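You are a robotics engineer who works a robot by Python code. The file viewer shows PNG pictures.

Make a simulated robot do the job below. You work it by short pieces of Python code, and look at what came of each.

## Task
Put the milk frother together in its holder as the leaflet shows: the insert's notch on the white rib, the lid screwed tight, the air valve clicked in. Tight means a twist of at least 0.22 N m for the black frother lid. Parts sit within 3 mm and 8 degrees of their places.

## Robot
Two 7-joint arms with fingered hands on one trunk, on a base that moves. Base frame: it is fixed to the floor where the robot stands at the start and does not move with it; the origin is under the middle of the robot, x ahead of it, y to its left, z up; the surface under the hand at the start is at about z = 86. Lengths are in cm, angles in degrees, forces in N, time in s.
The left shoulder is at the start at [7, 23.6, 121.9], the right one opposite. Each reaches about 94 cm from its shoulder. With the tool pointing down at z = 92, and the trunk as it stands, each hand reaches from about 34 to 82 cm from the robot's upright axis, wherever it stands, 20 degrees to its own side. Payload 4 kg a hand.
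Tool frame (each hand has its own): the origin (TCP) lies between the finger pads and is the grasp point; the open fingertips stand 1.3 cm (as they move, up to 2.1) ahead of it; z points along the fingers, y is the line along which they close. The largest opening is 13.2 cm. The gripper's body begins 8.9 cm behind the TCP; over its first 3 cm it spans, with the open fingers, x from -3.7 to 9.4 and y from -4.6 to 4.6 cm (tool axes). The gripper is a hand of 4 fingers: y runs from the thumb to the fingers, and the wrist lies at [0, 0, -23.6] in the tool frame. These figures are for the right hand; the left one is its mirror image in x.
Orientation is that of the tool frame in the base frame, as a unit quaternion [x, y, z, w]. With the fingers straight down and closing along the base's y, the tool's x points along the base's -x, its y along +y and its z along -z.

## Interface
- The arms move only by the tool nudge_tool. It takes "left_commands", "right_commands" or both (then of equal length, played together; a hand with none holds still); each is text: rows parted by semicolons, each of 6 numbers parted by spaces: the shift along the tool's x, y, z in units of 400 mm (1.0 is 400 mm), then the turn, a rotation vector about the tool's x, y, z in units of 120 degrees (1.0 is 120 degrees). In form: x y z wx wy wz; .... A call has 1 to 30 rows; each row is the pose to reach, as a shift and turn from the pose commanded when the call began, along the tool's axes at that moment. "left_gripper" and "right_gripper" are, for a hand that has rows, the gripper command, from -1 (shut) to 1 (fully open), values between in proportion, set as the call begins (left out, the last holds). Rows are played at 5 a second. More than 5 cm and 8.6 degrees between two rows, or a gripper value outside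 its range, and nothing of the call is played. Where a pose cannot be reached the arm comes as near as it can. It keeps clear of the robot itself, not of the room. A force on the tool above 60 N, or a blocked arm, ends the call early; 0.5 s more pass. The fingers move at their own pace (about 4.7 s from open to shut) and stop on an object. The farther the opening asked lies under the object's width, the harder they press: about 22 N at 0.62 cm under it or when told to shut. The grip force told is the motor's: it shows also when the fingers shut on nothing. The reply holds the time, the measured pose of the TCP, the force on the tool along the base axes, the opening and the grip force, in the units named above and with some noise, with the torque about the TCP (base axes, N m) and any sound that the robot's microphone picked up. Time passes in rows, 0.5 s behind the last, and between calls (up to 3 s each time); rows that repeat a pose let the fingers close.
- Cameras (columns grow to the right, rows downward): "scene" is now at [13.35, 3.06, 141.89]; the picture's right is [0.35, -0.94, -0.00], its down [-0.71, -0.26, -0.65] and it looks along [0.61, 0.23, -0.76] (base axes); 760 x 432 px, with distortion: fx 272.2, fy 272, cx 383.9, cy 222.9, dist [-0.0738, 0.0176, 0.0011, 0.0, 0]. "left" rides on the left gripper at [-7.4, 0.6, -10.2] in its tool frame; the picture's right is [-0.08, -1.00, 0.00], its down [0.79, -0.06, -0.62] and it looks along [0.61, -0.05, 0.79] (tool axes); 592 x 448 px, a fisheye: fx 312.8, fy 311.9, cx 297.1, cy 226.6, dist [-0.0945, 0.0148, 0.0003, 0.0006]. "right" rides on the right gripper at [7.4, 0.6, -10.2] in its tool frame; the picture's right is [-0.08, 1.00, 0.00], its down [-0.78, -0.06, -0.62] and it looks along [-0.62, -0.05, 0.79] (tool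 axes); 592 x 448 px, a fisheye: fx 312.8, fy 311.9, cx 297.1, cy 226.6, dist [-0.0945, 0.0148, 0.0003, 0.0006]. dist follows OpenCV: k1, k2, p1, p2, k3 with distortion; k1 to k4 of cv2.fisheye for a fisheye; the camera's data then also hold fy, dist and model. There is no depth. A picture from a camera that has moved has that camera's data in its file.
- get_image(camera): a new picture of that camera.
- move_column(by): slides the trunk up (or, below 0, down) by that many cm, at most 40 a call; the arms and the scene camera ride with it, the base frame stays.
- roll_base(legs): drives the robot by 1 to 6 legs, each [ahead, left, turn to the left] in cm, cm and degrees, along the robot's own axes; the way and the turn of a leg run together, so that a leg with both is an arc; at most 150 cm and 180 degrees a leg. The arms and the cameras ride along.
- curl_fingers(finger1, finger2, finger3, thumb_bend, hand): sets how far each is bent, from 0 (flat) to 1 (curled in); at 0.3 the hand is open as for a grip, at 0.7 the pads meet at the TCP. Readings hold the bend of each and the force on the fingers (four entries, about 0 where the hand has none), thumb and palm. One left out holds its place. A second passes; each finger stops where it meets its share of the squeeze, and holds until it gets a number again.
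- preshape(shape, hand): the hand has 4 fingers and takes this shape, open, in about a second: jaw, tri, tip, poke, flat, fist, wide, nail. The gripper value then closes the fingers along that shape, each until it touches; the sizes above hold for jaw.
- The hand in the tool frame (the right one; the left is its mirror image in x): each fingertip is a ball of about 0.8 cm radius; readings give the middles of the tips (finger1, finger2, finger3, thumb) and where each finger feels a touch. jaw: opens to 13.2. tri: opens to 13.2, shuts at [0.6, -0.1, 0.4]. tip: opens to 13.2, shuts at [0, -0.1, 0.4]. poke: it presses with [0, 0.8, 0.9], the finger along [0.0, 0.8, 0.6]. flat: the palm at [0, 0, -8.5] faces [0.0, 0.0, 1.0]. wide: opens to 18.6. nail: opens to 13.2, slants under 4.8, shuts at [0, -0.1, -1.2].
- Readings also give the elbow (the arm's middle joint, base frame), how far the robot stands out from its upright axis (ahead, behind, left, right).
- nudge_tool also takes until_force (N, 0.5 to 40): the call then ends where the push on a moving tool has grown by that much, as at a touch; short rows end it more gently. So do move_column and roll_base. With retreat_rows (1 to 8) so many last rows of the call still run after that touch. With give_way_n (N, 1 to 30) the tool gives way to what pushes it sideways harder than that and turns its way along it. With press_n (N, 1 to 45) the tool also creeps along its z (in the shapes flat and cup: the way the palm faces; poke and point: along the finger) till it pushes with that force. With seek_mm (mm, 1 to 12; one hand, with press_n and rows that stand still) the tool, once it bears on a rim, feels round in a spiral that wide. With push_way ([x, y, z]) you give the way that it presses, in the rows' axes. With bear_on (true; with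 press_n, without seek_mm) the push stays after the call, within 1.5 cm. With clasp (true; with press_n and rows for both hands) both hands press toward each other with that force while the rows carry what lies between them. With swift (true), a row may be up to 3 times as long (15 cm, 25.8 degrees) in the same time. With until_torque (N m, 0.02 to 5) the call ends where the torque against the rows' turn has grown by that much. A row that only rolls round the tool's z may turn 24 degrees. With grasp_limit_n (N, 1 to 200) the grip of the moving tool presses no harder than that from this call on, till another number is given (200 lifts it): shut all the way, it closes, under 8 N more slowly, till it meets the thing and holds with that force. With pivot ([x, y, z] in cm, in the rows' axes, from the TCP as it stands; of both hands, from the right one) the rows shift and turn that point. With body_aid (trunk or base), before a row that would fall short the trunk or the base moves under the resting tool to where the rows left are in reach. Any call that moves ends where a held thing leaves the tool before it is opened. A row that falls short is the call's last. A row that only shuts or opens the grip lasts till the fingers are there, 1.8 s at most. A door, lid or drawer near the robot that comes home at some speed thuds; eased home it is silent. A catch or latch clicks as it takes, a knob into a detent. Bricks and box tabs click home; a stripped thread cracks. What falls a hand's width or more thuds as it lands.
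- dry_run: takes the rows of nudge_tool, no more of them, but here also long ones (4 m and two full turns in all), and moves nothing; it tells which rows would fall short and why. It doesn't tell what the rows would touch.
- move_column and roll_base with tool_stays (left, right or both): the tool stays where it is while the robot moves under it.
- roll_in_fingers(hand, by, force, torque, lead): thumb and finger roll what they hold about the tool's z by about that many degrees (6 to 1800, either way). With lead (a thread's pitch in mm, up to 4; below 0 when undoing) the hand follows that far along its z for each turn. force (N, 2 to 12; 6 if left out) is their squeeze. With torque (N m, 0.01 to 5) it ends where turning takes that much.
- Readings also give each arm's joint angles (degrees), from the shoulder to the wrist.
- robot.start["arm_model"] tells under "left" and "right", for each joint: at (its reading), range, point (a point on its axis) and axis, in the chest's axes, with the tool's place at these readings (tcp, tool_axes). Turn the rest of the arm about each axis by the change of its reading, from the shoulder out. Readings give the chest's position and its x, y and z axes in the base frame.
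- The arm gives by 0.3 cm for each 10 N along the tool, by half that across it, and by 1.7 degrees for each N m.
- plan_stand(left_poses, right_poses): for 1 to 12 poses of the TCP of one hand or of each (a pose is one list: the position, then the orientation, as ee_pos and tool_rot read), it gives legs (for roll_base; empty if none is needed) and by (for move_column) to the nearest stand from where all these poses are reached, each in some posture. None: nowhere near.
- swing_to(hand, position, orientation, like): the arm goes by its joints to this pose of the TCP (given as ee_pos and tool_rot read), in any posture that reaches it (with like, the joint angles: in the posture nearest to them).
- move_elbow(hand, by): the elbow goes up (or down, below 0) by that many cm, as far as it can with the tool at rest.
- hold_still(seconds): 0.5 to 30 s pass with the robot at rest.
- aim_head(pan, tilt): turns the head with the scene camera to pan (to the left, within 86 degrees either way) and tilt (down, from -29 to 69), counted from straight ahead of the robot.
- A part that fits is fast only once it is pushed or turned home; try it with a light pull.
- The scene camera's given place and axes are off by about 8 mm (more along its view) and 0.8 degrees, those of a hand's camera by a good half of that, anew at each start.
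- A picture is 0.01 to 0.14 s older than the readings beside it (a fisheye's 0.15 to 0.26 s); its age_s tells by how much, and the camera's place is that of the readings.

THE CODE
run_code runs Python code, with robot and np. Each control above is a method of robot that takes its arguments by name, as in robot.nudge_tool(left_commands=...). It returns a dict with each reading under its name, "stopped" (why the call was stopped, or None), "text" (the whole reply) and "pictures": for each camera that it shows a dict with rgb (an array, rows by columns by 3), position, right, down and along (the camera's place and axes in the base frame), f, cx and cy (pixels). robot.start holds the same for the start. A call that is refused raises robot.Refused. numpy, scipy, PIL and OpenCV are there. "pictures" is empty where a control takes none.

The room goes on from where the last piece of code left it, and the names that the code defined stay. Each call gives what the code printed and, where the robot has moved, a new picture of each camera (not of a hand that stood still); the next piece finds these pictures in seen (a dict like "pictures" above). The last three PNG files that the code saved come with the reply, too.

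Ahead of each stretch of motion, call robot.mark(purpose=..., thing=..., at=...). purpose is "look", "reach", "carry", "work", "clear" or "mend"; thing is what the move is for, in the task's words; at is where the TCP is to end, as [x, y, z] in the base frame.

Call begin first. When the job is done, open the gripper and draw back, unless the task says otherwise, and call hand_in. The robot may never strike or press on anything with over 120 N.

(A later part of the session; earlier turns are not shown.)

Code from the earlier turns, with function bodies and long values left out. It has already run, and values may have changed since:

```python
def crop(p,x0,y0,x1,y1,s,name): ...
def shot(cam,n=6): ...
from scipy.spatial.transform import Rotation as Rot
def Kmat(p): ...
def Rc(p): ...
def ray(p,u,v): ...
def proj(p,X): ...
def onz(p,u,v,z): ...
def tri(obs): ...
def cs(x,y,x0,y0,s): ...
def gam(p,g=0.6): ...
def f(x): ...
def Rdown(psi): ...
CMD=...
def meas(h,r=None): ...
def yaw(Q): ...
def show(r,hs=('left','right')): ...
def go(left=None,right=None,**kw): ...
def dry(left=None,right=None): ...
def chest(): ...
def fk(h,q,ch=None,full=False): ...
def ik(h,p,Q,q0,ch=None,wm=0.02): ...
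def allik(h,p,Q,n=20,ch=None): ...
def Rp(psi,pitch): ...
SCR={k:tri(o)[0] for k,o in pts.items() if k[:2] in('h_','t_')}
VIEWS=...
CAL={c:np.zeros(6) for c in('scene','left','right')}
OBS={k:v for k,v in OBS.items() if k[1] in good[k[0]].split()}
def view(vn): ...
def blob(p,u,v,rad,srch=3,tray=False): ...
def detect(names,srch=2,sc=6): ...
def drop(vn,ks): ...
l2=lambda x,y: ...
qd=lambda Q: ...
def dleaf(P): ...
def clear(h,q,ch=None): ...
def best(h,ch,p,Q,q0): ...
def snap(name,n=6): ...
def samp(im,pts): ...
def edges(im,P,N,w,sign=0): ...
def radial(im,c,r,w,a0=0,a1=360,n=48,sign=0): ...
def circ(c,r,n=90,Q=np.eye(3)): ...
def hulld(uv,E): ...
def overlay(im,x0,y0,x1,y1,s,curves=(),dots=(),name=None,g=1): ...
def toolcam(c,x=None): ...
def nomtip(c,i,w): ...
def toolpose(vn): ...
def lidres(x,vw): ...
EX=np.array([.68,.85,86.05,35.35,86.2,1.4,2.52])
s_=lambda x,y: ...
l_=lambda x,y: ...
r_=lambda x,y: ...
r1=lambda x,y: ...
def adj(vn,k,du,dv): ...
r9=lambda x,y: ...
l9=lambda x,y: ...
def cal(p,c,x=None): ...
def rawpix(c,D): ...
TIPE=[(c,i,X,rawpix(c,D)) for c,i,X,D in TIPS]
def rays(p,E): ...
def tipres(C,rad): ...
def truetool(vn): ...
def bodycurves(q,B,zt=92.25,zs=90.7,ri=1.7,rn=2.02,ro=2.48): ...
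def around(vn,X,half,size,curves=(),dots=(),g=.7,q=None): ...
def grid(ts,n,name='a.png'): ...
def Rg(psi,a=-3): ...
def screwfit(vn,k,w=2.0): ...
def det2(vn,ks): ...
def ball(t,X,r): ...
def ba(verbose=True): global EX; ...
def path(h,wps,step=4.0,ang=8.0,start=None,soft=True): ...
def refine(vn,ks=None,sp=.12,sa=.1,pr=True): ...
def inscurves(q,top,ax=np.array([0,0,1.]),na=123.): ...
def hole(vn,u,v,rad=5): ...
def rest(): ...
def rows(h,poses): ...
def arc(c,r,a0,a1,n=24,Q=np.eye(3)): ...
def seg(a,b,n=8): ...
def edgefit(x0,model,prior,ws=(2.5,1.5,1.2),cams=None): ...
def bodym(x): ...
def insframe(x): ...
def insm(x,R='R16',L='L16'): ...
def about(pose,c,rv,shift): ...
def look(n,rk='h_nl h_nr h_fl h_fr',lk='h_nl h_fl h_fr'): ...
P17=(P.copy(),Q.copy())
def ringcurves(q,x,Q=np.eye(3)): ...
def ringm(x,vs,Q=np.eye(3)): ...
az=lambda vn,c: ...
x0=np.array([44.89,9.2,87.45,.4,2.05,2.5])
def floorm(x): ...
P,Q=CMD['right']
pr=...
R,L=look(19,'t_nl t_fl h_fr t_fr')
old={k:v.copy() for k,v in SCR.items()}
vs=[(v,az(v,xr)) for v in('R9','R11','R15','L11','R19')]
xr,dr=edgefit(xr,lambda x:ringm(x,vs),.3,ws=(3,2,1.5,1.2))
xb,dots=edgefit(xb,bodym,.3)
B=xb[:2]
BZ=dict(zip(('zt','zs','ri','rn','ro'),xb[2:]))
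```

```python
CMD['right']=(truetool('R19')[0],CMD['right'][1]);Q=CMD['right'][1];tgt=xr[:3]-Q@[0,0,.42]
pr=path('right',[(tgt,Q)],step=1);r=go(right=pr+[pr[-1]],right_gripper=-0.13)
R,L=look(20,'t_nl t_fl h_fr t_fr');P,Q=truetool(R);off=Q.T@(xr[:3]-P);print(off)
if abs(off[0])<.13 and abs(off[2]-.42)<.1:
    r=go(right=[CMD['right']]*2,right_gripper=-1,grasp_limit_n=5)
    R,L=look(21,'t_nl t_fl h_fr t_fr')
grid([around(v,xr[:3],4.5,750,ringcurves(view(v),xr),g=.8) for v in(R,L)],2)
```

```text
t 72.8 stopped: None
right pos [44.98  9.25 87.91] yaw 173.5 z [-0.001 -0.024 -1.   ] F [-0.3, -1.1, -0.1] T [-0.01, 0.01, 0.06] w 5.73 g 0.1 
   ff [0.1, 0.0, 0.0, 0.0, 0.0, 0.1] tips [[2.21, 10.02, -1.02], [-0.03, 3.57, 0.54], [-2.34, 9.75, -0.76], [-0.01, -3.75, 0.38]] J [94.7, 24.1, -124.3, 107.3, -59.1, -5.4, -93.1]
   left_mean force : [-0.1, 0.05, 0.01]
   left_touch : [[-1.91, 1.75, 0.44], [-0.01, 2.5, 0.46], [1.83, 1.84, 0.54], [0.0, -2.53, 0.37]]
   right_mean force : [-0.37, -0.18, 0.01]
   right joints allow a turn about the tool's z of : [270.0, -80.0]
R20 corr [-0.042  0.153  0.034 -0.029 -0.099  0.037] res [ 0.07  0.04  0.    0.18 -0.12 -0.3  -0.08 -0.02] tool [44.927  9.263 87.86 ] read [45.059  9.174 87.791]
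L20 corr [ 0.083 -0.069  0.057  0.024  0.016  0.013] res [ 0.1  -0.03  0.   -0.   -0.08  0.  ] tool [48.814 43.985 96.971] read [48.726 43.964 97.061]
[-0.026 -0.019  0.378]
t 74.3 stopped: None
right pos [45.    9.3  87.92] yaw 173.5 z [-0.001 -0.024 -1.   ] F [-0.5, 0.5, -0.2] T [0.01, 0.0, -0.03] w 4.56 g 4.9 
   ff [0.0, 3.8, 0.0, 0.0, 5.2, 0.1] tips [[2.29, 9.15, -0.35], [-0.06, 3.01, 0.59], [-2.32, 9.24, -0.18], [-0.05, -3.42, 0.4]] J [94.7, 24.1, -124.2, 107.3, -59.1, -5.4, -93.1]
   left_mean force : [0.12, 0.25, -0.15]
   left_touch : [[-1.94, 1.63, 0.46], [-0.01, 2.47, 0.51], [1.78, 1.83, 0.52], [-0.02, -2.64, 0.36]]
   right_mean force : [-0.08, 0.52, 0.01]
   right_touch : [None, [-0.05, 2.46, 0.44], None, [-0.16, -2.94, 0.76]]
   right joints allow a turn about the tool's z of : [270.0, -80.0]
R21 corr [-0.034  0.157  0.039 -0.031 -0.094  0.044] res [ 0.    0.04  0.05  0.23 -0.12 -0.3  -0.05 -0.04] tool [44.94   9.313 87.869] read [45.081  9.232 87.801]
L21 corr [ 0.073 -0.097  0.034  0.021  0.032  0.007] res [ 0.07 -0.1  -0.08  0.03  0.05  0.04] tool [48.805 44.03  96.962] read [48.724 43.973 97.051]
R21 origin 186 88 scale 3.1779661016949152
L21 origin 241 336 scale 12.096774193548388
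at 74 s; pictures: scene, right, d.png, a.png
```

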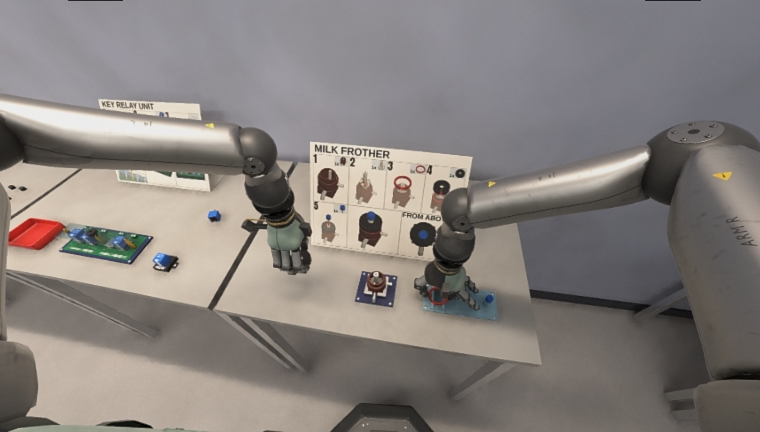

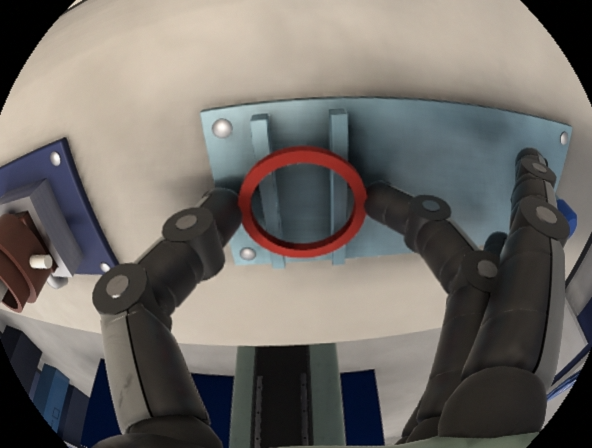

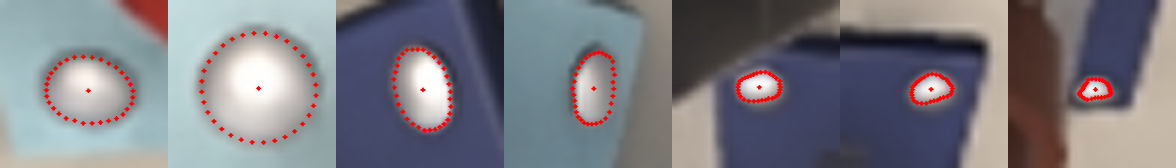

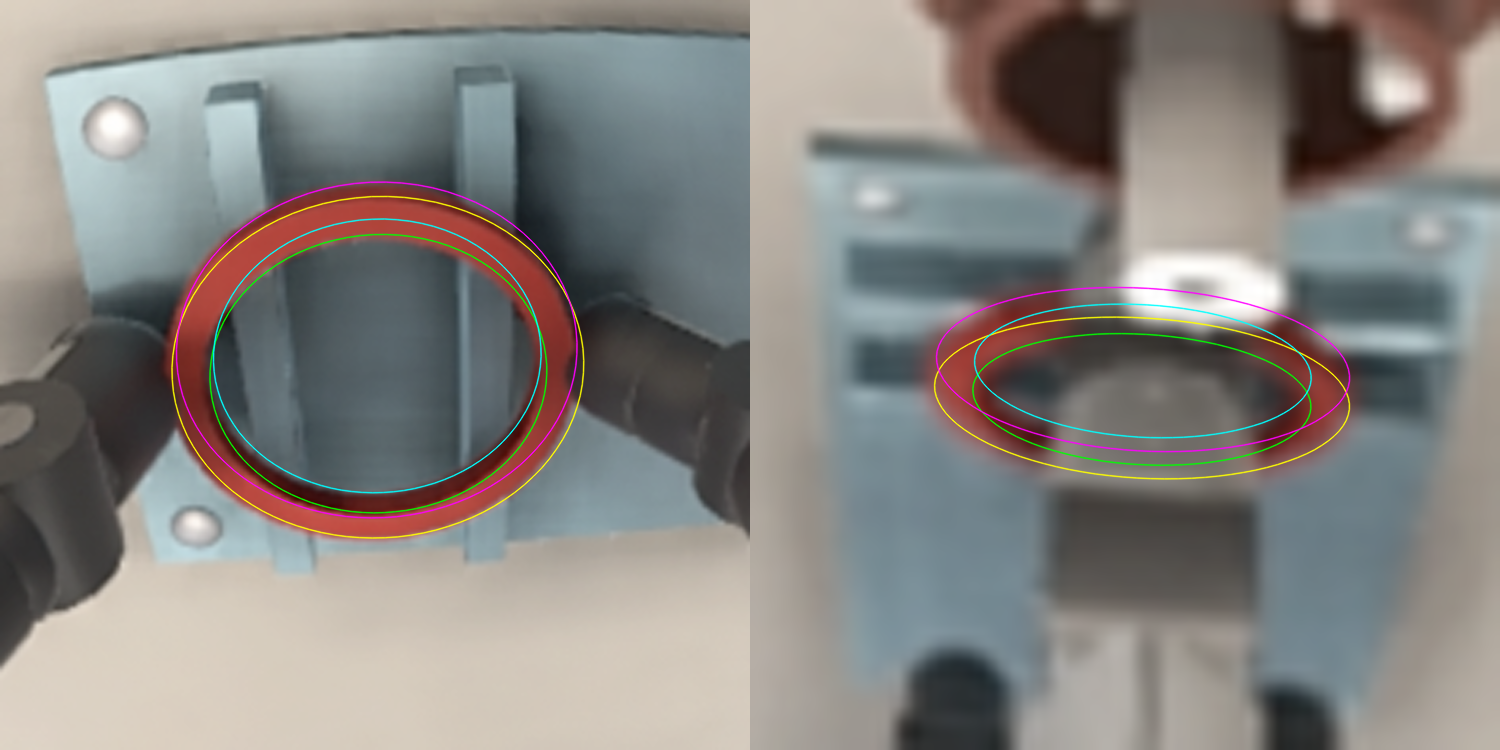

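```python
CMD['right']=(truetool('R20')[0],CMD['right'][1]);P,Q=CMD['right']
robot.mark(purpose="carry",thing="red ring",at=[B[0],B[1],91.7])
r=go(right=[(P+[0,0,z],Q) for z in(.25,.8,1.6,2.8,4.3)])
if r['right_grasp_force']>2.5 and r['right_width']>4.2:
    pr=path('right',[([45.2,12,96],Q),([46.4,21,96.6],Q),([*B,96.2],Q),([*B,95.2],Q)],step=2.2)
    r=go(right=pr+[pr[-1]])
    R,L=look(22)
    grid([around(v,np.array([*B,93.5]),4.5,750,g=.8) for v in(R,L)],2)
```

```text
t 75.8 stopped: None
right pos [44.93  9.26 92.34] yaw 173.5 z [-0.001 -0.024 -1.   ] F [0.2, 0.0, 0.4] T [0.01, -0.01, 0.02] w 4.5 g 5.0 
   ff [0.0, 4.4, 0.0, 0.0, 4.5, 0.1] tips [[2.28, 8.35, 0.15], [-0.06, 3.01, 0.59], [-2.38, 8.99, -0.18], [0.01, -3.34, 0.36]] J [99.4, 25.8, -121.5, 111.4, -62.8, -2.0, -90.7]
   left_touch : [[-1.88, 1.66, 0.47], [0.05, 2.51, 0.53], [1.81, 1.73, 0.46], [0.01, -2.57, 0.37]]
   right_touch : [None, [-0.09, 2.45, 0.48], None, [0.01, -2.47, 0.32]]
   right joints allow a turn about the tool's z of : [270.0, -90.0]
t 79.0 stopped: None
right pos [46.98 25.23 95.24] yaw 173.5 z [-0.001 -0.024 -1.   ] F [-0.7, 0.6, 0.3] T [0.0, 0.03, -0.02] w 4.5 g 4.2 
   ff [0.0, 4.3, 0.0, 0.0, 4.5, 0.1] tips [[2.28, 8.35, 0.15], [-0.06, 3.01, 0.59], [-2.38, 8.99, -0.18], [0.01, -3.34, 0.36]] J [98.2, 1.9, -113.4, 92.9, -67.9, 6.9, -83.1]
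   left_touch : [[-1.92, 1.7, 0.54], [0.05, 2.5, 0.43], [1.87, 1.74, 0.47], [0.02, -2.61, 0.34]]
   right_touch : [None, [-0.13, 2.46, 0.51], None, [-0.06, -2.49, 0.43]]
   right joints allow a turn about the tool's z of : [260.0, -110.0]
R22 corr [ 0.001  0.018  0.044 -0.04  -0.005  0.018] res [ 2.96  0.17 -1.15  0.44  0.06 -0.31 -0.08 -0.18] tool [46.919 25.424 95.176] read [46.966 25.416 95.195]
L22 corr [ 0.023  0.057 -0.011 -0.037  0.002  0.031] res [ 0.06 -0.09  0.01  0.04 -0.08  0.09] tool [48.783 44.023 96.907] read [48.76  44.067 96.858]
R22 origin 197 81 scale 3.4722222222222223
L22 origin 229 305 scale 7.653061224489796
at 79 s; pictures: scene, right, d.png, a.png
```

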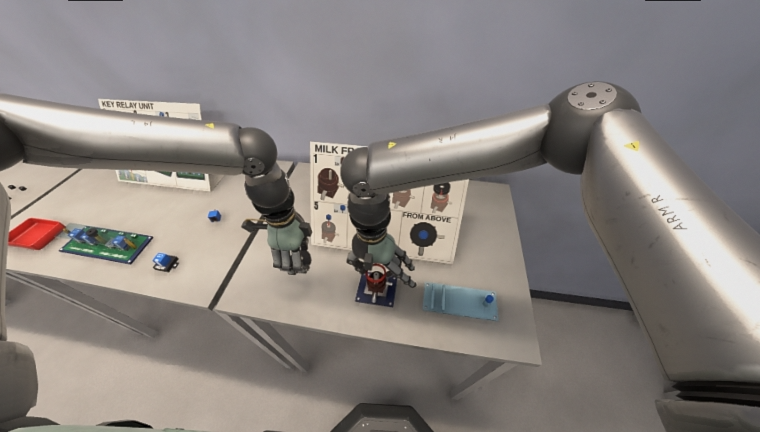

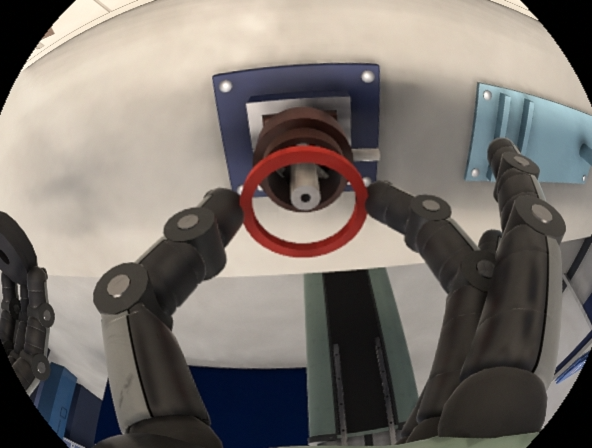

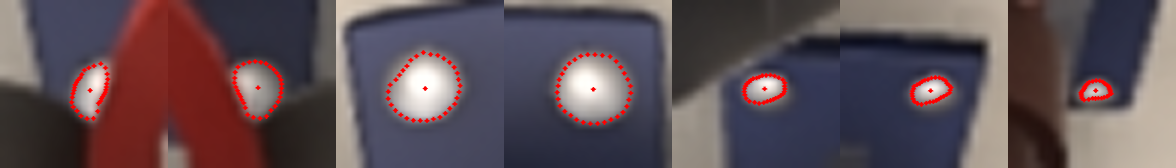

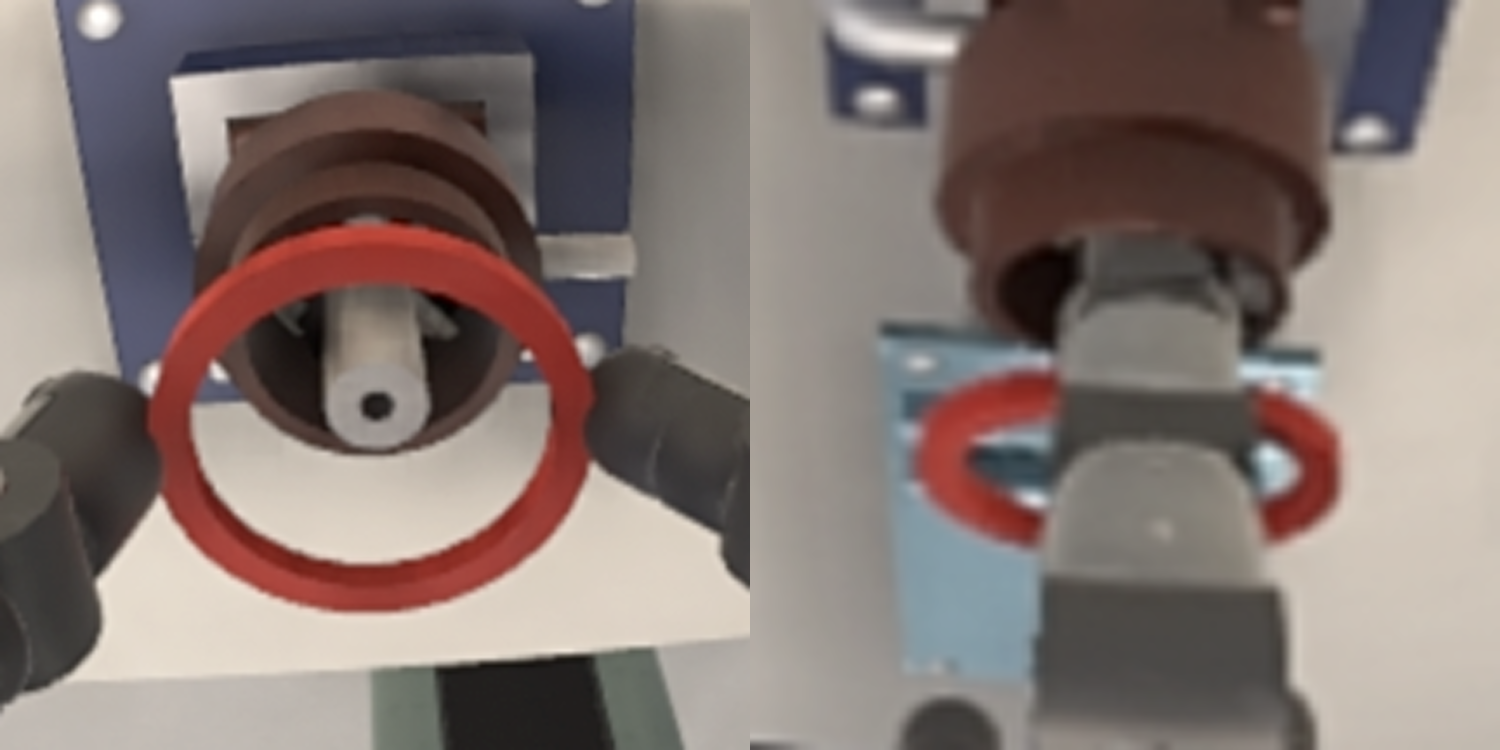

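```python
drop('R22','h_nl h_nr');det2('R22','t_nl t_fl');refine('R22')
def tiltQ(a,b): return Rot.from_rotvec(np.radians([a,b,0])).as_matrix()
def ringheld(x,R,L):
    Q=tiltQ(x[3],x[4]);c=np.array(x[:3]);h,ri,ro=xr[3:];t=c+Q[:,2]*h/2;b=c-Q[:,2]*h/2
    return ringm(np.r_[x[:3],xr[3:]],[(R,-8)],Q)+[(L,arc(b,ro+x[5],5,50,12,Q)),(L,arc(b,ro+x[5],120,165,12,Q)),(L,arc(t,ro+x[5],-55,-10,12,Q)),(L,arc(t,ro+x[5],180,225,12,Q))]
def bodyin(R,L,x):
    bx,by=x[:2];z=BZ
    return [(R,arc([bx,by,z['zs']],z['ro'],-75,60)),(R,arc([bx,by,z['zt']],z['rn'],-50,35)),(R,arc([bx,by,z['zs']],z['rn'],-60,45)),(R,arc([bx,by,z['zt']],z['rn'],115,150)),(R,arc([bx,by,z['zt']],z['rn'],195,235)),
    (L,arc([bx,by,z['zs']],z['ro'],-35,20)),(L,arc([bx,by,z['zs']],z['ro'],150,205)),(L,arc([bx,by,z['zs']],z['ro'],30,140))]
P,Q=truetool('R22');c0=P+Q@[-.05,0,.4]
xh,dh=edgefit([*c0,0,0,.05],lambda x:ringheld(x,'R22','L22'),np.array([.3,.3,.3,5,5,.1]),ws=(3,2,1.5,1.2))
b2,db=edgefit(B,lambda x:bodyin('R22','L22',x),.3);print('B',B,'in tool',Q.T@(xh[:3]-P))
st=hole('R22',305,197);print('stem top',tri([(view('R22'),*st),(view('L21'),*cs(1200-750,290,241,336,12.0968))]))
grid([around(v,np.array([*B,93.5]),4,750,dots=dh[v]+db[v],g=.6) for v in('R22','L22')],2)
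```

```text
R22 corr [-0.001  0.03   0.014 -0.002  0.021  0.037] res [ 0.05 -0.07 -0.34  0.04  0.12 -0.17  0.09  0.3 ] tool [46.933 25.419 95.202] read [46.966 25.416 95.195]
fit [46.862 25.421 94.787 -0.068 -0.112 -0.014] sd [0.005 0.004 0.007 0.196 0.135 0.01 ] rms px 0.28
fit [46.813 25.326] sd [0.003 0.004] rms px 0.27
B [46.836 25.325] in tool [-0.072 -0.004  0.415]
stem top (array([46.823, 25.349, 94.082]), [array([-0., -0.]), array([-0.,  0.])])
R22 origin 209 93 scale 3.90625
L22 origin 234 310 scale 8.522727272727273
at 79 s; pictures: a.png
```

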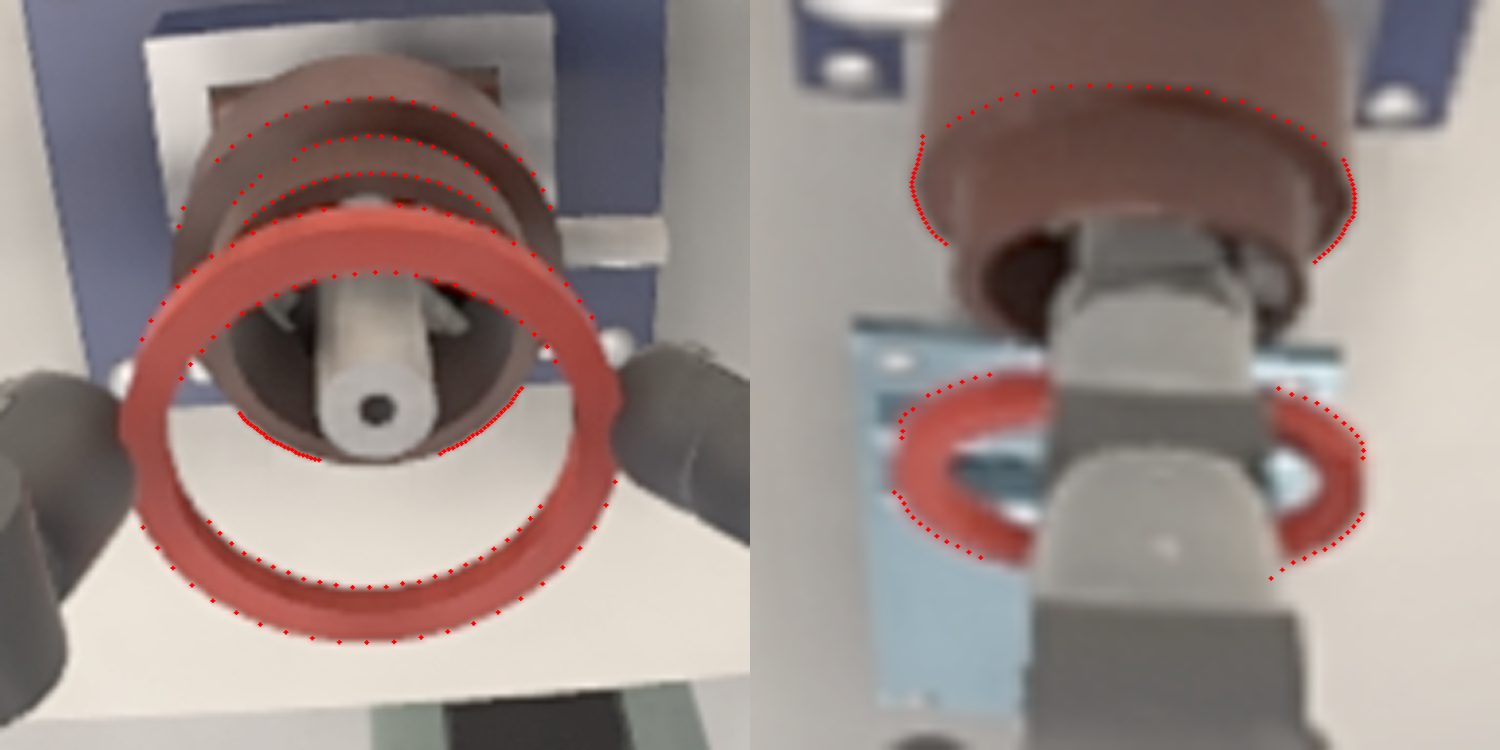

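```python
CMD['right']=(truetool('R22')[0],CMD['right'][1]);P,Q=CMD['right']
pr=path('right',[(P+[-.047,-.095,-1.97],Q)],step=1.2);r=go(right=pr+[pr[-1]])
R,L=look(23,'h_fl h_fr t_nl t_fl')
P,Q=truetool(R)
xh,dh=edgefit([*(P+Q@[-.072,-.004,.415]),0,0,0],lambda x:ringheld(x,R,L),np.array([.3,.3,.3,5,5,.1]))
b2,db=edgefit(b2,lambda x:[m for i,m in enumerate(bodyin(R,L,x)) if i in(0,2,5,6,7)],.3);print('in tool',Q.T@(xh[:3]-P),'off',xh[:2]-b2)
grid([around(v,np.array([*B,92.3]),4,750,dots=dh[v]+db[v],g=.6) for v in(R,L)],2)
```

```text
t 80.4 stopped: None
right pos [46.85 25.2  93.29] yaw 173.5 z [-0.001 -0.024 -1.   ] F [0.3, 0.0, -0.8] T [0.02, 0.0, -0.01] w 4.5 g 4.8 
   ff [0.0, 4.4, 0.0, 0.0, 4.6, 0.0] tips [[2.28, 8.35, 0.15], [-0.06, 3.01, 0.59], [-2.38, 8.99, -0.18], [0.01, -3.34, 0.36]] J [96.3, 1.5, -114.7, 91.9, -66.7, 5.4, -83.5]
   left_mean force : [-0.47, -0.08, -0.06]
   left_touch : [[-1.84, 1.61, 0.45], [0.08, 2.51, 0.5], [1.77, 1.79, 0.56], [0.0, -2.55, 0.31]]
   right_mean force : [0.0, 0.27, 0.28]
   right_touch : [None, [-0.12, 2.47, 0.49], None, [0.04, -2.49, 0.43]]
   right joints allow a turn about the tool's z of : [260.0, -110.0]
R23 corr [ 0.009  0.014 -0.058  0.023  0.016  0.026] res [-0.   -0.02 -0.13 -0.01  0.04 -0.29  0.13  0.47] tool [46.821 25.353 93.297] read [46.794 25.369 93.246]
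L23 corr [ 0.03   0.064 -0.016 -0.035  0.003  0.033] res [ 0.04 -0.09  0.04  0.06 -0.09  0.07] tool [48.788 44.021 96.915] read [48.758 44.067 96.858]
fit [46.75  25.357 92.887 -0.287  0.113 -0.014] sd [0.005 0.004 0.008 0.205 0.146 0.009] rms px 0.33
fit [46.813 25.33 ] sd [0.004 0.006] rms px 0.38
in tool [-0.071 -0.007  0.411] off [-0.064  0.027]
R23 origin 202 95 scale 3.712871287128713
L23 origin 235 300 scale 8.720930232558139
at 80 s; pictures: scene, right, d.png, a.png
```

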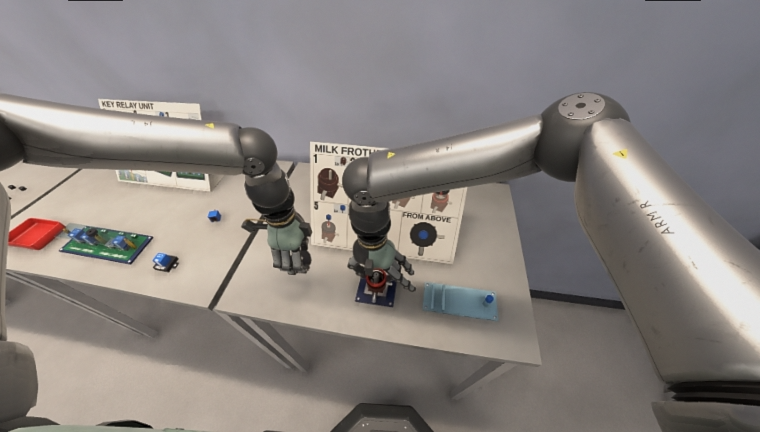

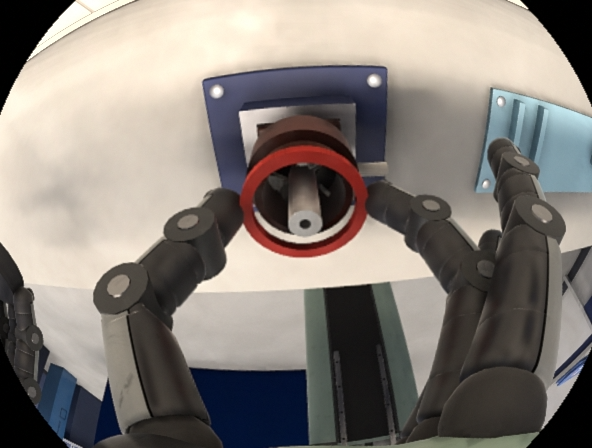

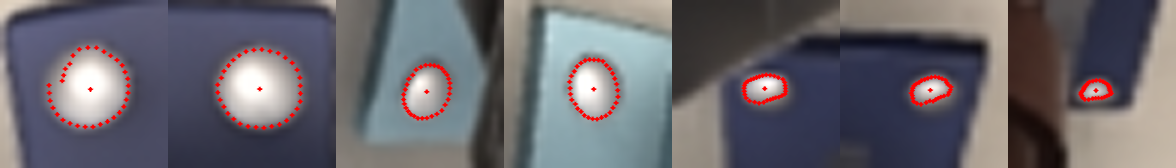

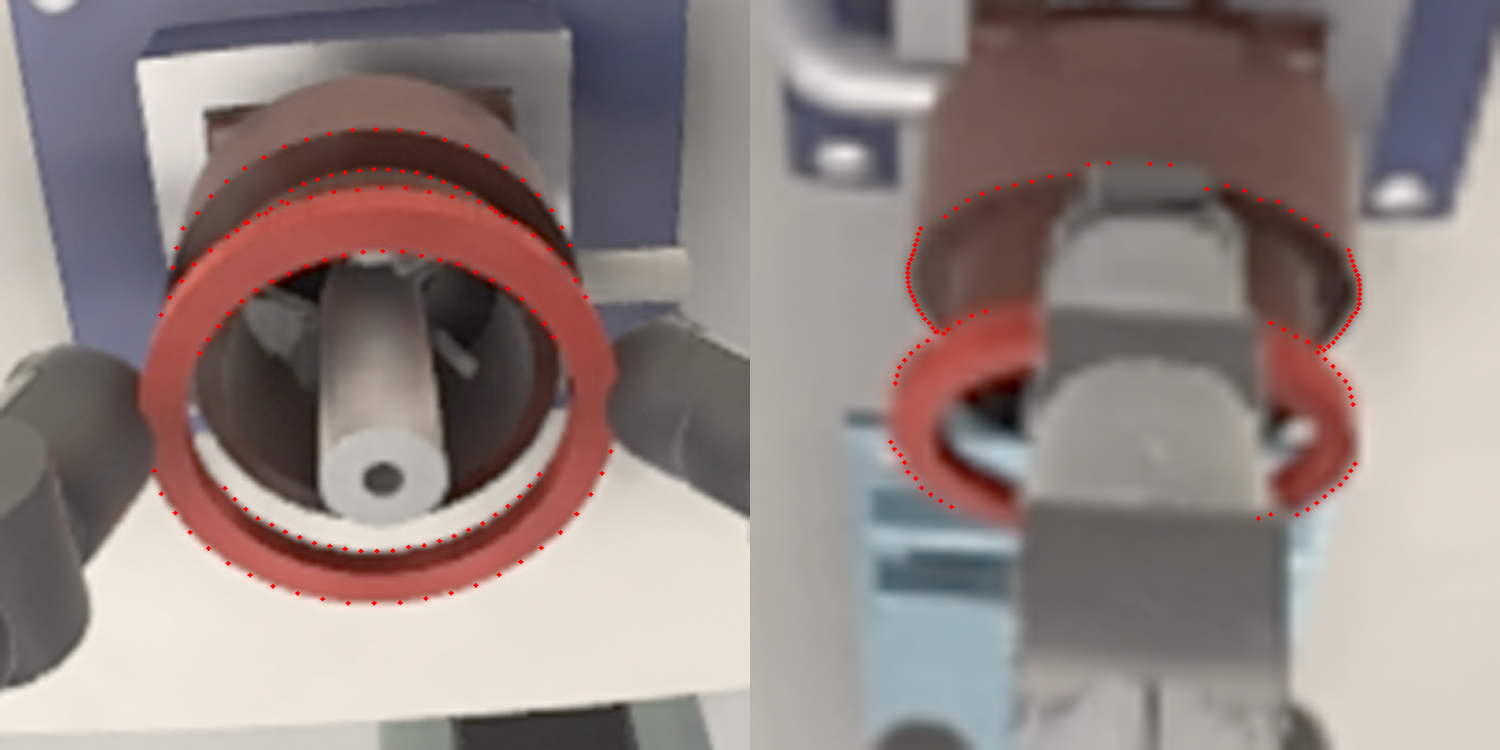

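```python
CMD['right']=(truetool('R23')[0],CMD['right'][1]);P,Q=CMD['right']
r=go(right=[(P+[.06,-.025,-d],Q) for d in(.08,.18,.3,.42,.55,.66,.72,.73)],until_force=2.5)
R,L=look(24,'h_fl h_fr t_nl t_fl')
P,Q=truetool(R)
xh,dh=edgefit([*(P+Q@[-.072,-.004,.415]),0,0,0],lambda x:ringheld(x,R,L),np.array([.3,.3,.3,5,5,.1]));print('in tool',Q.T@(xh[:3]-P),'off',xh[:2]-b2)
if not r['stopped'] and np.hypot(xh[3],xh[4])<1.5 and xh[2]<92.35:
    P,Q=CMD['right'];D=xh[2]-91.38
    r=go(right=[(P+[0,0,-D*f],Q) for f in(.15,.4,.62,.8,.92,.99,1)],until_force=2.5)
    R,L=look(25,'h_fl h_fr t_nl t_fl');P,Q=truetool(R)
    xh,dh=edgefit([*(P+Q@[-.072,-.004,.415]),0,0,0],lambda x:ringheld(x,R,L),np.array([.3,.3,.3,5,5,.1]));print('in tool',Q.T@(xh[:3]-P),'off',xh[:2]-b2)
grid([around(v,np.array([*B,92.]),4,750,dots=dh[v],g=.6) for v in(R,L)],2)
```

```text
t 82.2 stopped: None
right pos [46.9  25.17 92.53] yaw 173.5 z [-0.001 -0.024 -1.   ] F [0.7, -0.5, 0.0] T [0.02, 0.0, 0.03] w 4.5 g 5.1 
   ff [0.0, 4.4, 0.0, 0.0, 4.5, 0.0] tips [[2.28, 8.35, 0.15], [-0.06, 3.01, 0.59], [-2.38, 8.99, -0.18], [0.01, -3.34, 0.36]] J [95.6, 1.4, -115.2, 91.3, -66.2, 4.9, -84.0]
   left_touch : [[-1.89, 1.74, 0.44], [-0.04, 2.49, 0.45], [1.79, 1.83, 0.48], [0.01, -2.54, 0.31]]
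   right_touch : [None, [-0.08, 2.48, 0.42], None, [-0.03, -2.52, 0.4]]
   right joints allow a turn about the tool's z of : [260.0, -110.0]
R24 corr [-0.015  0.138 -0.01  -0.018  0.075 -0.025] res [ 0.02 -0.01 -0.25  0.07  0.66 -0.21  0.01  0.17] tool [46.859 25.325 92.624] read [46.962 25.304 92.529]
L24 corr [ 0.027  0.055 -0.013 -0.037  0.003  0.036] res [ 0.06 -0.11  0.02  0.06 -0.09  0.09] tool [48.787 44.017 96.907] read [48.76  44.058 96.857]
fit [46.792 25.325 92.205 -0.334 -0.298 -0.003] sd [0.006 0.004 0.009 0.266 0.189 0.01 ] rms px 0.43
in tool [-0.067 -0.003  0.419] off [-0.022 -0.005]
t 84.1 stopped: stopped in row 7 (right hand): the force on the tool changed by as much as was asked; the commanded pose now lies on the row's line, as far along as the tool got
right pos [47.03 25.25 91.82] yaw 173.7 z [ 0.001 -0.026 -1.   ] F [-0.9, 0.2, 0.4] T [0.01, 0.03, 0.0] w 4.5 g 4.9 
   ff [0.0, 4.5, 0.0, 0.1, 4.6, 0.1] tips [[2.28, 8.35, 0.15], [-0.06, 3.01, 0.59], [-2.38, 8.99, -0.18], [0.01, -3.34, 0.36]] J [94.8, 1.0, -115.7, 90.3, -65.7, 4.5, -84.4]
   left_touch : [[-1.87, 1.67, 0.56], [-0.01, 2.43, 0.51], [1.76, 1.82, 0.46], [0.03, -2.63, 0.33]]
   right_touch : [None, [-0.08, 2.4, 0.54], None, [0.0, -2.51, 0.4]]
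   right joints allow a turn about the tool's z of : [260.0, -100.0]
   stopped in row 7 (right hand) : the force on the tool changed by as much as was asked; the commanded pose now lies on the row's line, as far along as the tool got
R25 corr [-0.009  0.042  0.088 -0.006  0.042 -0.006] res [ 0.02 -0.06 -0.24  0.09  1.05 -0.75 -0.02  0.62] tool [46.972 25.341 91.846] read [47.059 25.325 91.889]
L25 corr [ 0.027  0.069 -0.006 -0.037  0.002  0.038] res [ 0.07 -0.11  0.03  0.08 -0.1   0.07] tool [48.795 44.011 96.9  ] read [48.768 44.068 96.848]
fit [46.912 25.336 91.451 -0.05  -0.227 -0.012] sd [0.006 0.004 0.009 0.257 0.23  0.01 ] rms px 0.35
in tool [-0.06   0.002  0.395] off [0.098 0.005]
R25 origin 197 108 scale 3.4722222222222223
L25 origin 235 298 scale 8.720930232558139
at 84 s; pictures: scene, right, d.png, a.png
```

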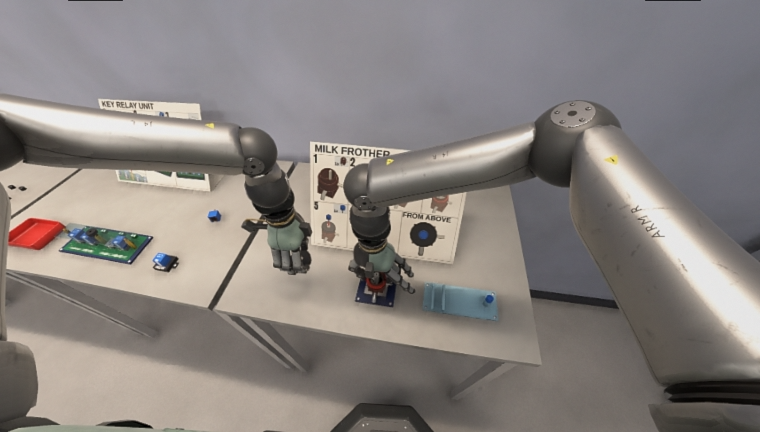

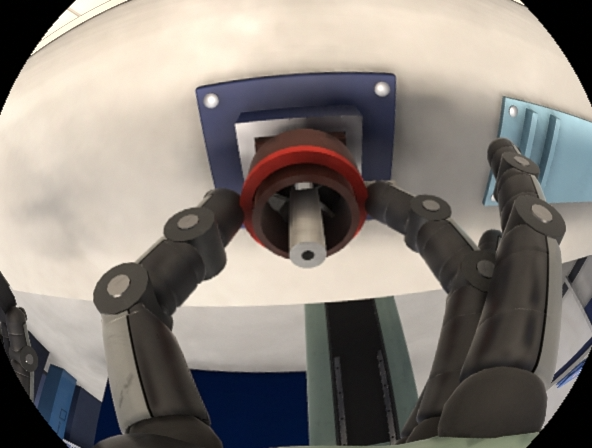

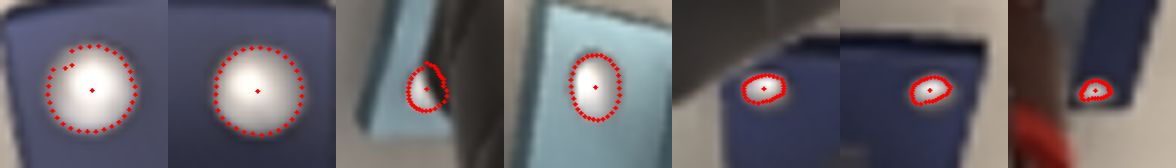

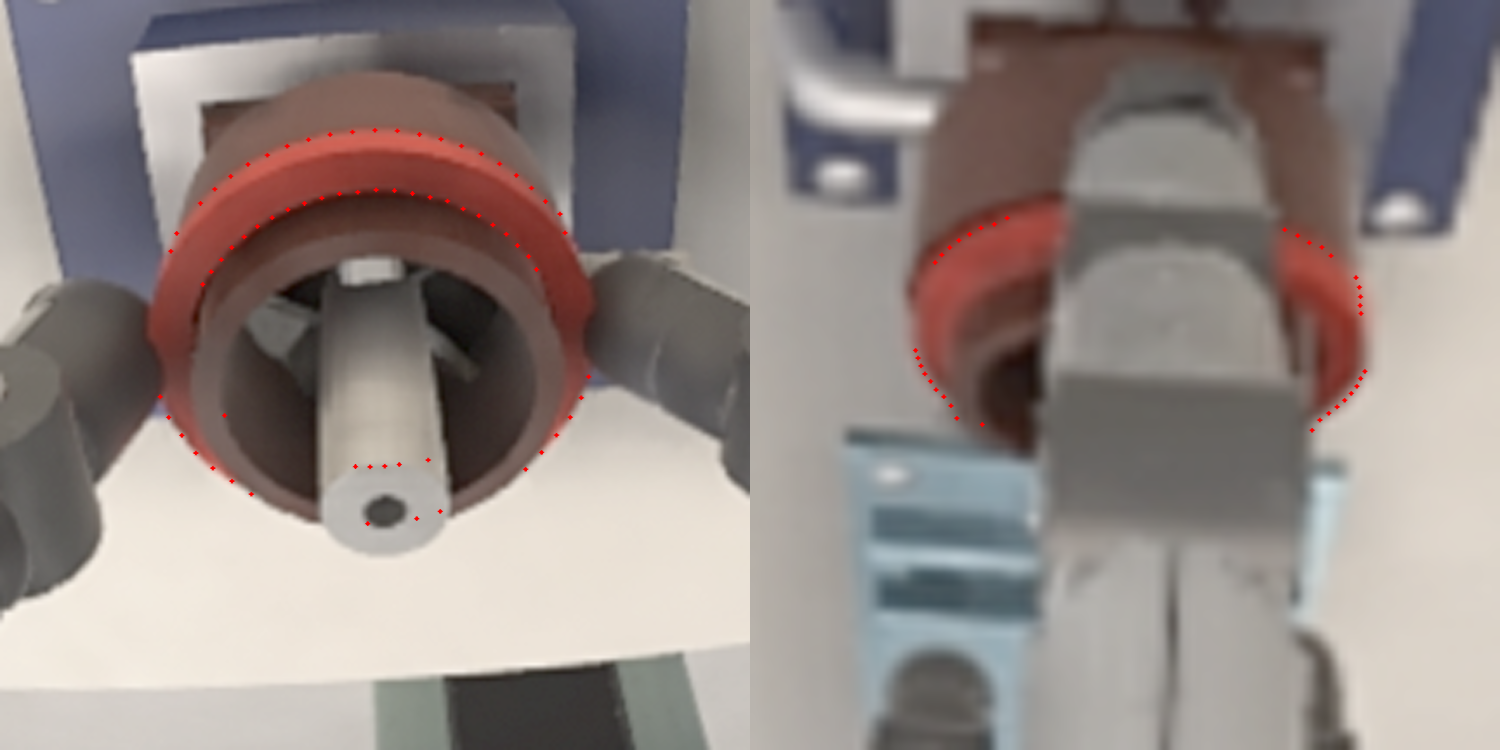

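```python
drop('R25','t_nl');refine('R25')
CMD['right']=(truetool('R25')[0],Rg(173.4,-1.5));P,Q=CMD['right']
robot.mark(purpose="clear",thing="red ring",at=list(P+[0,0,4]))
r=go(right=[(P+[-.07,0,z],Q) for z in(0,0,.3,1.2,2.6,4.2)],right_gripper=-0.08)
robot.mark(purpose="reach",thing="air valve",at=[43.5,-3.05,90])
pr=path('right',[([46.6,23.5,97.6],Rg(167,-2)),([44.8,9,97],Rg(130,-2.5)),([43.7,-1.5,95],Rg(104,-3)),([43.53,-3.04,92.3],Rg(100,-3))],step=3.2)
r=go(right=pr+[pr[-1]],right_gripper=-0.55)
R,L=look(26,'t_nl t_fl t_fr t_nr h_fr h_nr')
VX=np.array([43.53,-3.04,90.15])
grid([around(R,VX-[0,0,1.5],3,700,g=.7),around(L,np.array([*B,92]),3.5,700,ringcurves(view(L),[*b2,91.27,*xr[3:]])[1:3],g=.8)[::-1,::-1]],2)
```

```text
R25 corr [-0.014  0.043  0.093 -0.014  0.     0.089] res [ 0.08  0.   -0.15 -0.13  0.06  0.2 ] tool [46.969 25.354 91.843] read [47.059 25.325 91.889]
t 86.9 stopped: None
right pos [46.84 25.27 95.96] yaw 173.7 z [ 0.001 -0.024 -1.   ] F [0.0, 0.4, -0.3] T [0.03, 0.0, 0.02] w 6.07 g 0.1 
   ff [0.0, 0.0, 0.0, 0.0, 0.0, 0.1] tips [[2.29, 10.22, -1.2], [-0.07, 3.78, 0.66], [-2.35, 10.25, -1.21], [0.02, -3.99, 0.44]] J [98.8, 2.5, -112.6, 93.7, -68.7, 7.2, -82.9]
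   left_touch : [[-1.88, 1.69, 0.58], [0.02, 2.44, 0.44], [1.76, 1.8, 0.43], [0.07, -2.56, 0.25]]
   right joints allow a turn about the tool's z of : [260.0, -110.0]
t 90.1 stopped: None
right pos [43.49 -3.34 92.11] yaw 100.6 z [-0.05  -0.007 -0.999] F [0.5, 0.5, -0.4] T [-0.01, 0.02, 0.01] w 3.05 g 0.2 
   ff [0.0, 0.0, 0.0, 0.1, 0.0, 0.0] tips [[2.29, 10.22, -1.2], [0.0, 2.2, 0.52], [-2.33, 10.3, -1.2], [0.03, -2.4, 0.28]] J [97.1, 47.7, -119.5, 114.3, -67.4, -3.1, -36.1]
   left_touch : [[-1.93, 1.72, 0.47], [0.0, 2.34, 0.52], [1.69, 1.83, 0.61], [-0.04, -2.63, 0.38]]
   right joints allow a turn about the tool's z of : [210.0, -140.0]
R26 corr [ 0.03  -0.007  0.166 -0.073 -0.03  -0.007] res [ 0.03 -0.21  0.24  0.15  0.11 -0.03 -0.15 -0.01 -0.12  0.03 -0.1   0.12] tool [43.614 -3.151 92.166] read [43.655 -3.256 92.292]
L26 corr [ 0.066  0.071 -0.005 -0.03   0.014 -0.016] res [ 0.04  0.1   0.02 -0.12 -0.04  0.05] tool [48.749 43.886 96.971] read [48.682 43.945 96.918]
R26 origin 236 106 scale 5.46875
L26 origin 240 302 scale 9.210526315789474
at 90 s; pictures: scene, right, d.png, a.png
```

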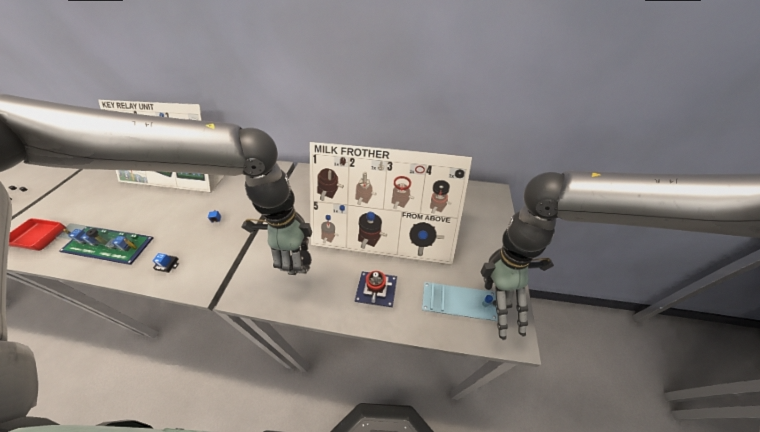

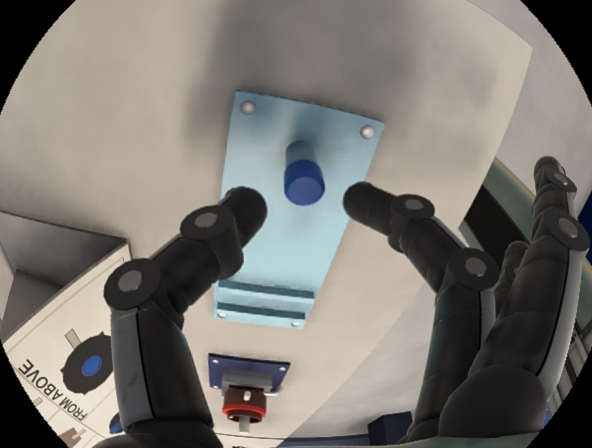

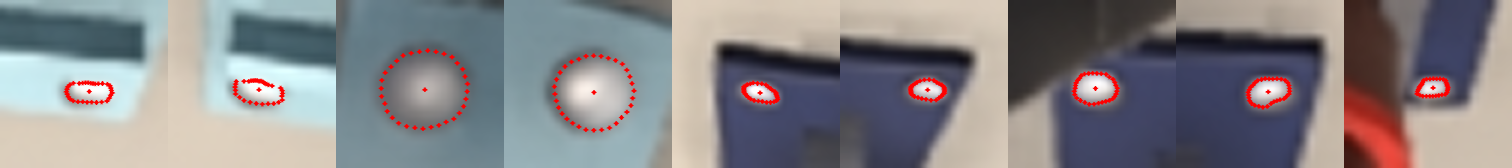

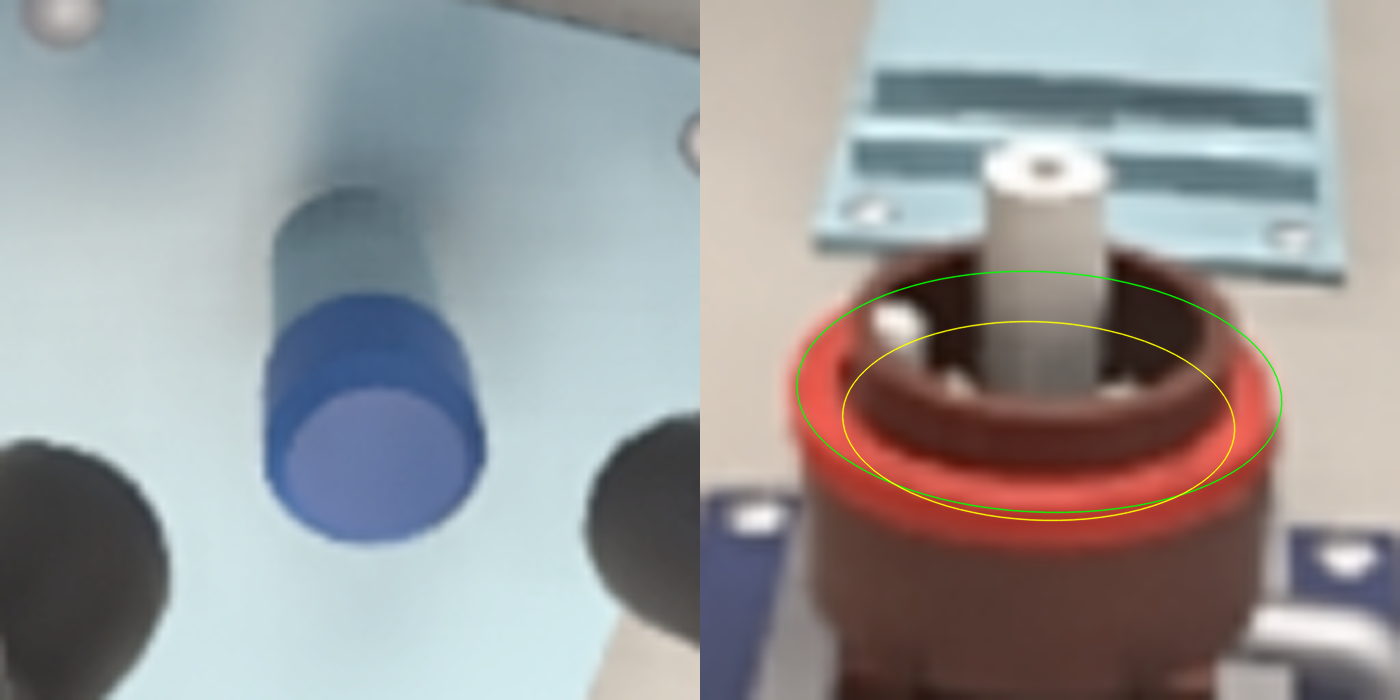

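```python
def valvem(x,vs,Q=np.eye(3)):
    c=np.array(x[:3]);rt,ro,ch,h=x[3:7];out=[];ax=Q[:,2]
    for vn,a,close in vs:
        out+=[(vn,arc(c-ax*h,ro,a-70,a+70,16,Q)),(vn,arc(c,rt,a+150,a+210,10,Q))]
        for s_ in(-1,1):
            p=arc(c,ro,a+s_*87,0,1,Q)[0];out.append((vn,seg(p-ax*(ch+.1),p-ax*(h-.1))))
        if close: out+=[(vn,arc(c,rt,a-150,a+150,40,Q)),(vn,arc(c-ax*ch,ro,a-50,a+50,12,Q))]
    return out
vs=[(v,az(v,VX),v=='R26') for v in('R26','R16','R1','L0','L3','S3')]
x0=[*onz(view('R26'),*cs(375,465,236,106,5.46875),90.15),.72,.9,.25,1.4]
xv,dv=edgefit(x0,lambda x:valvem(x,vs),.3,ws=(3,2,1.5,1.2))
def vcurves(q,x,Q=np.eye(3)): return [proj(q,circ(x[:3],x[3],Q=Q)),proj(q,circ(x[:3]-Q[:,2]*x[5],x[4],Q=Q)),proj(q,circ(x[:3]-Q[:,2]*x[6],x[4],Q=Q))]
grid([around(v,xv[:3]-[0,0,1],2.5,450,vcurves(view(v),xv),g=.8) for v,_,_ in vs],3)
crop(VIEWS['L9'][1],440,150,550,330,6,'b.png')
```

```text
fit [43.471 -3.007 90.475  0.71   0.876  0.301  1.359] sd [0.003 0.005 0.01  0.004 0.004 0.026 0.015] rms px 0.28
R26 origin 246 123 scale 4.017857142857143
R16 origin 554 119 scale 9.782608695652174
R1 origin 120 34 scale 12.5
L0 origin 480 86 scale 13.235294117647058
L3 origin 203 259 scale 17.307692307692307
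S3 origin 494 265 scale 20.454545454545453
at 90 s; pictures: a.png, b.png
```

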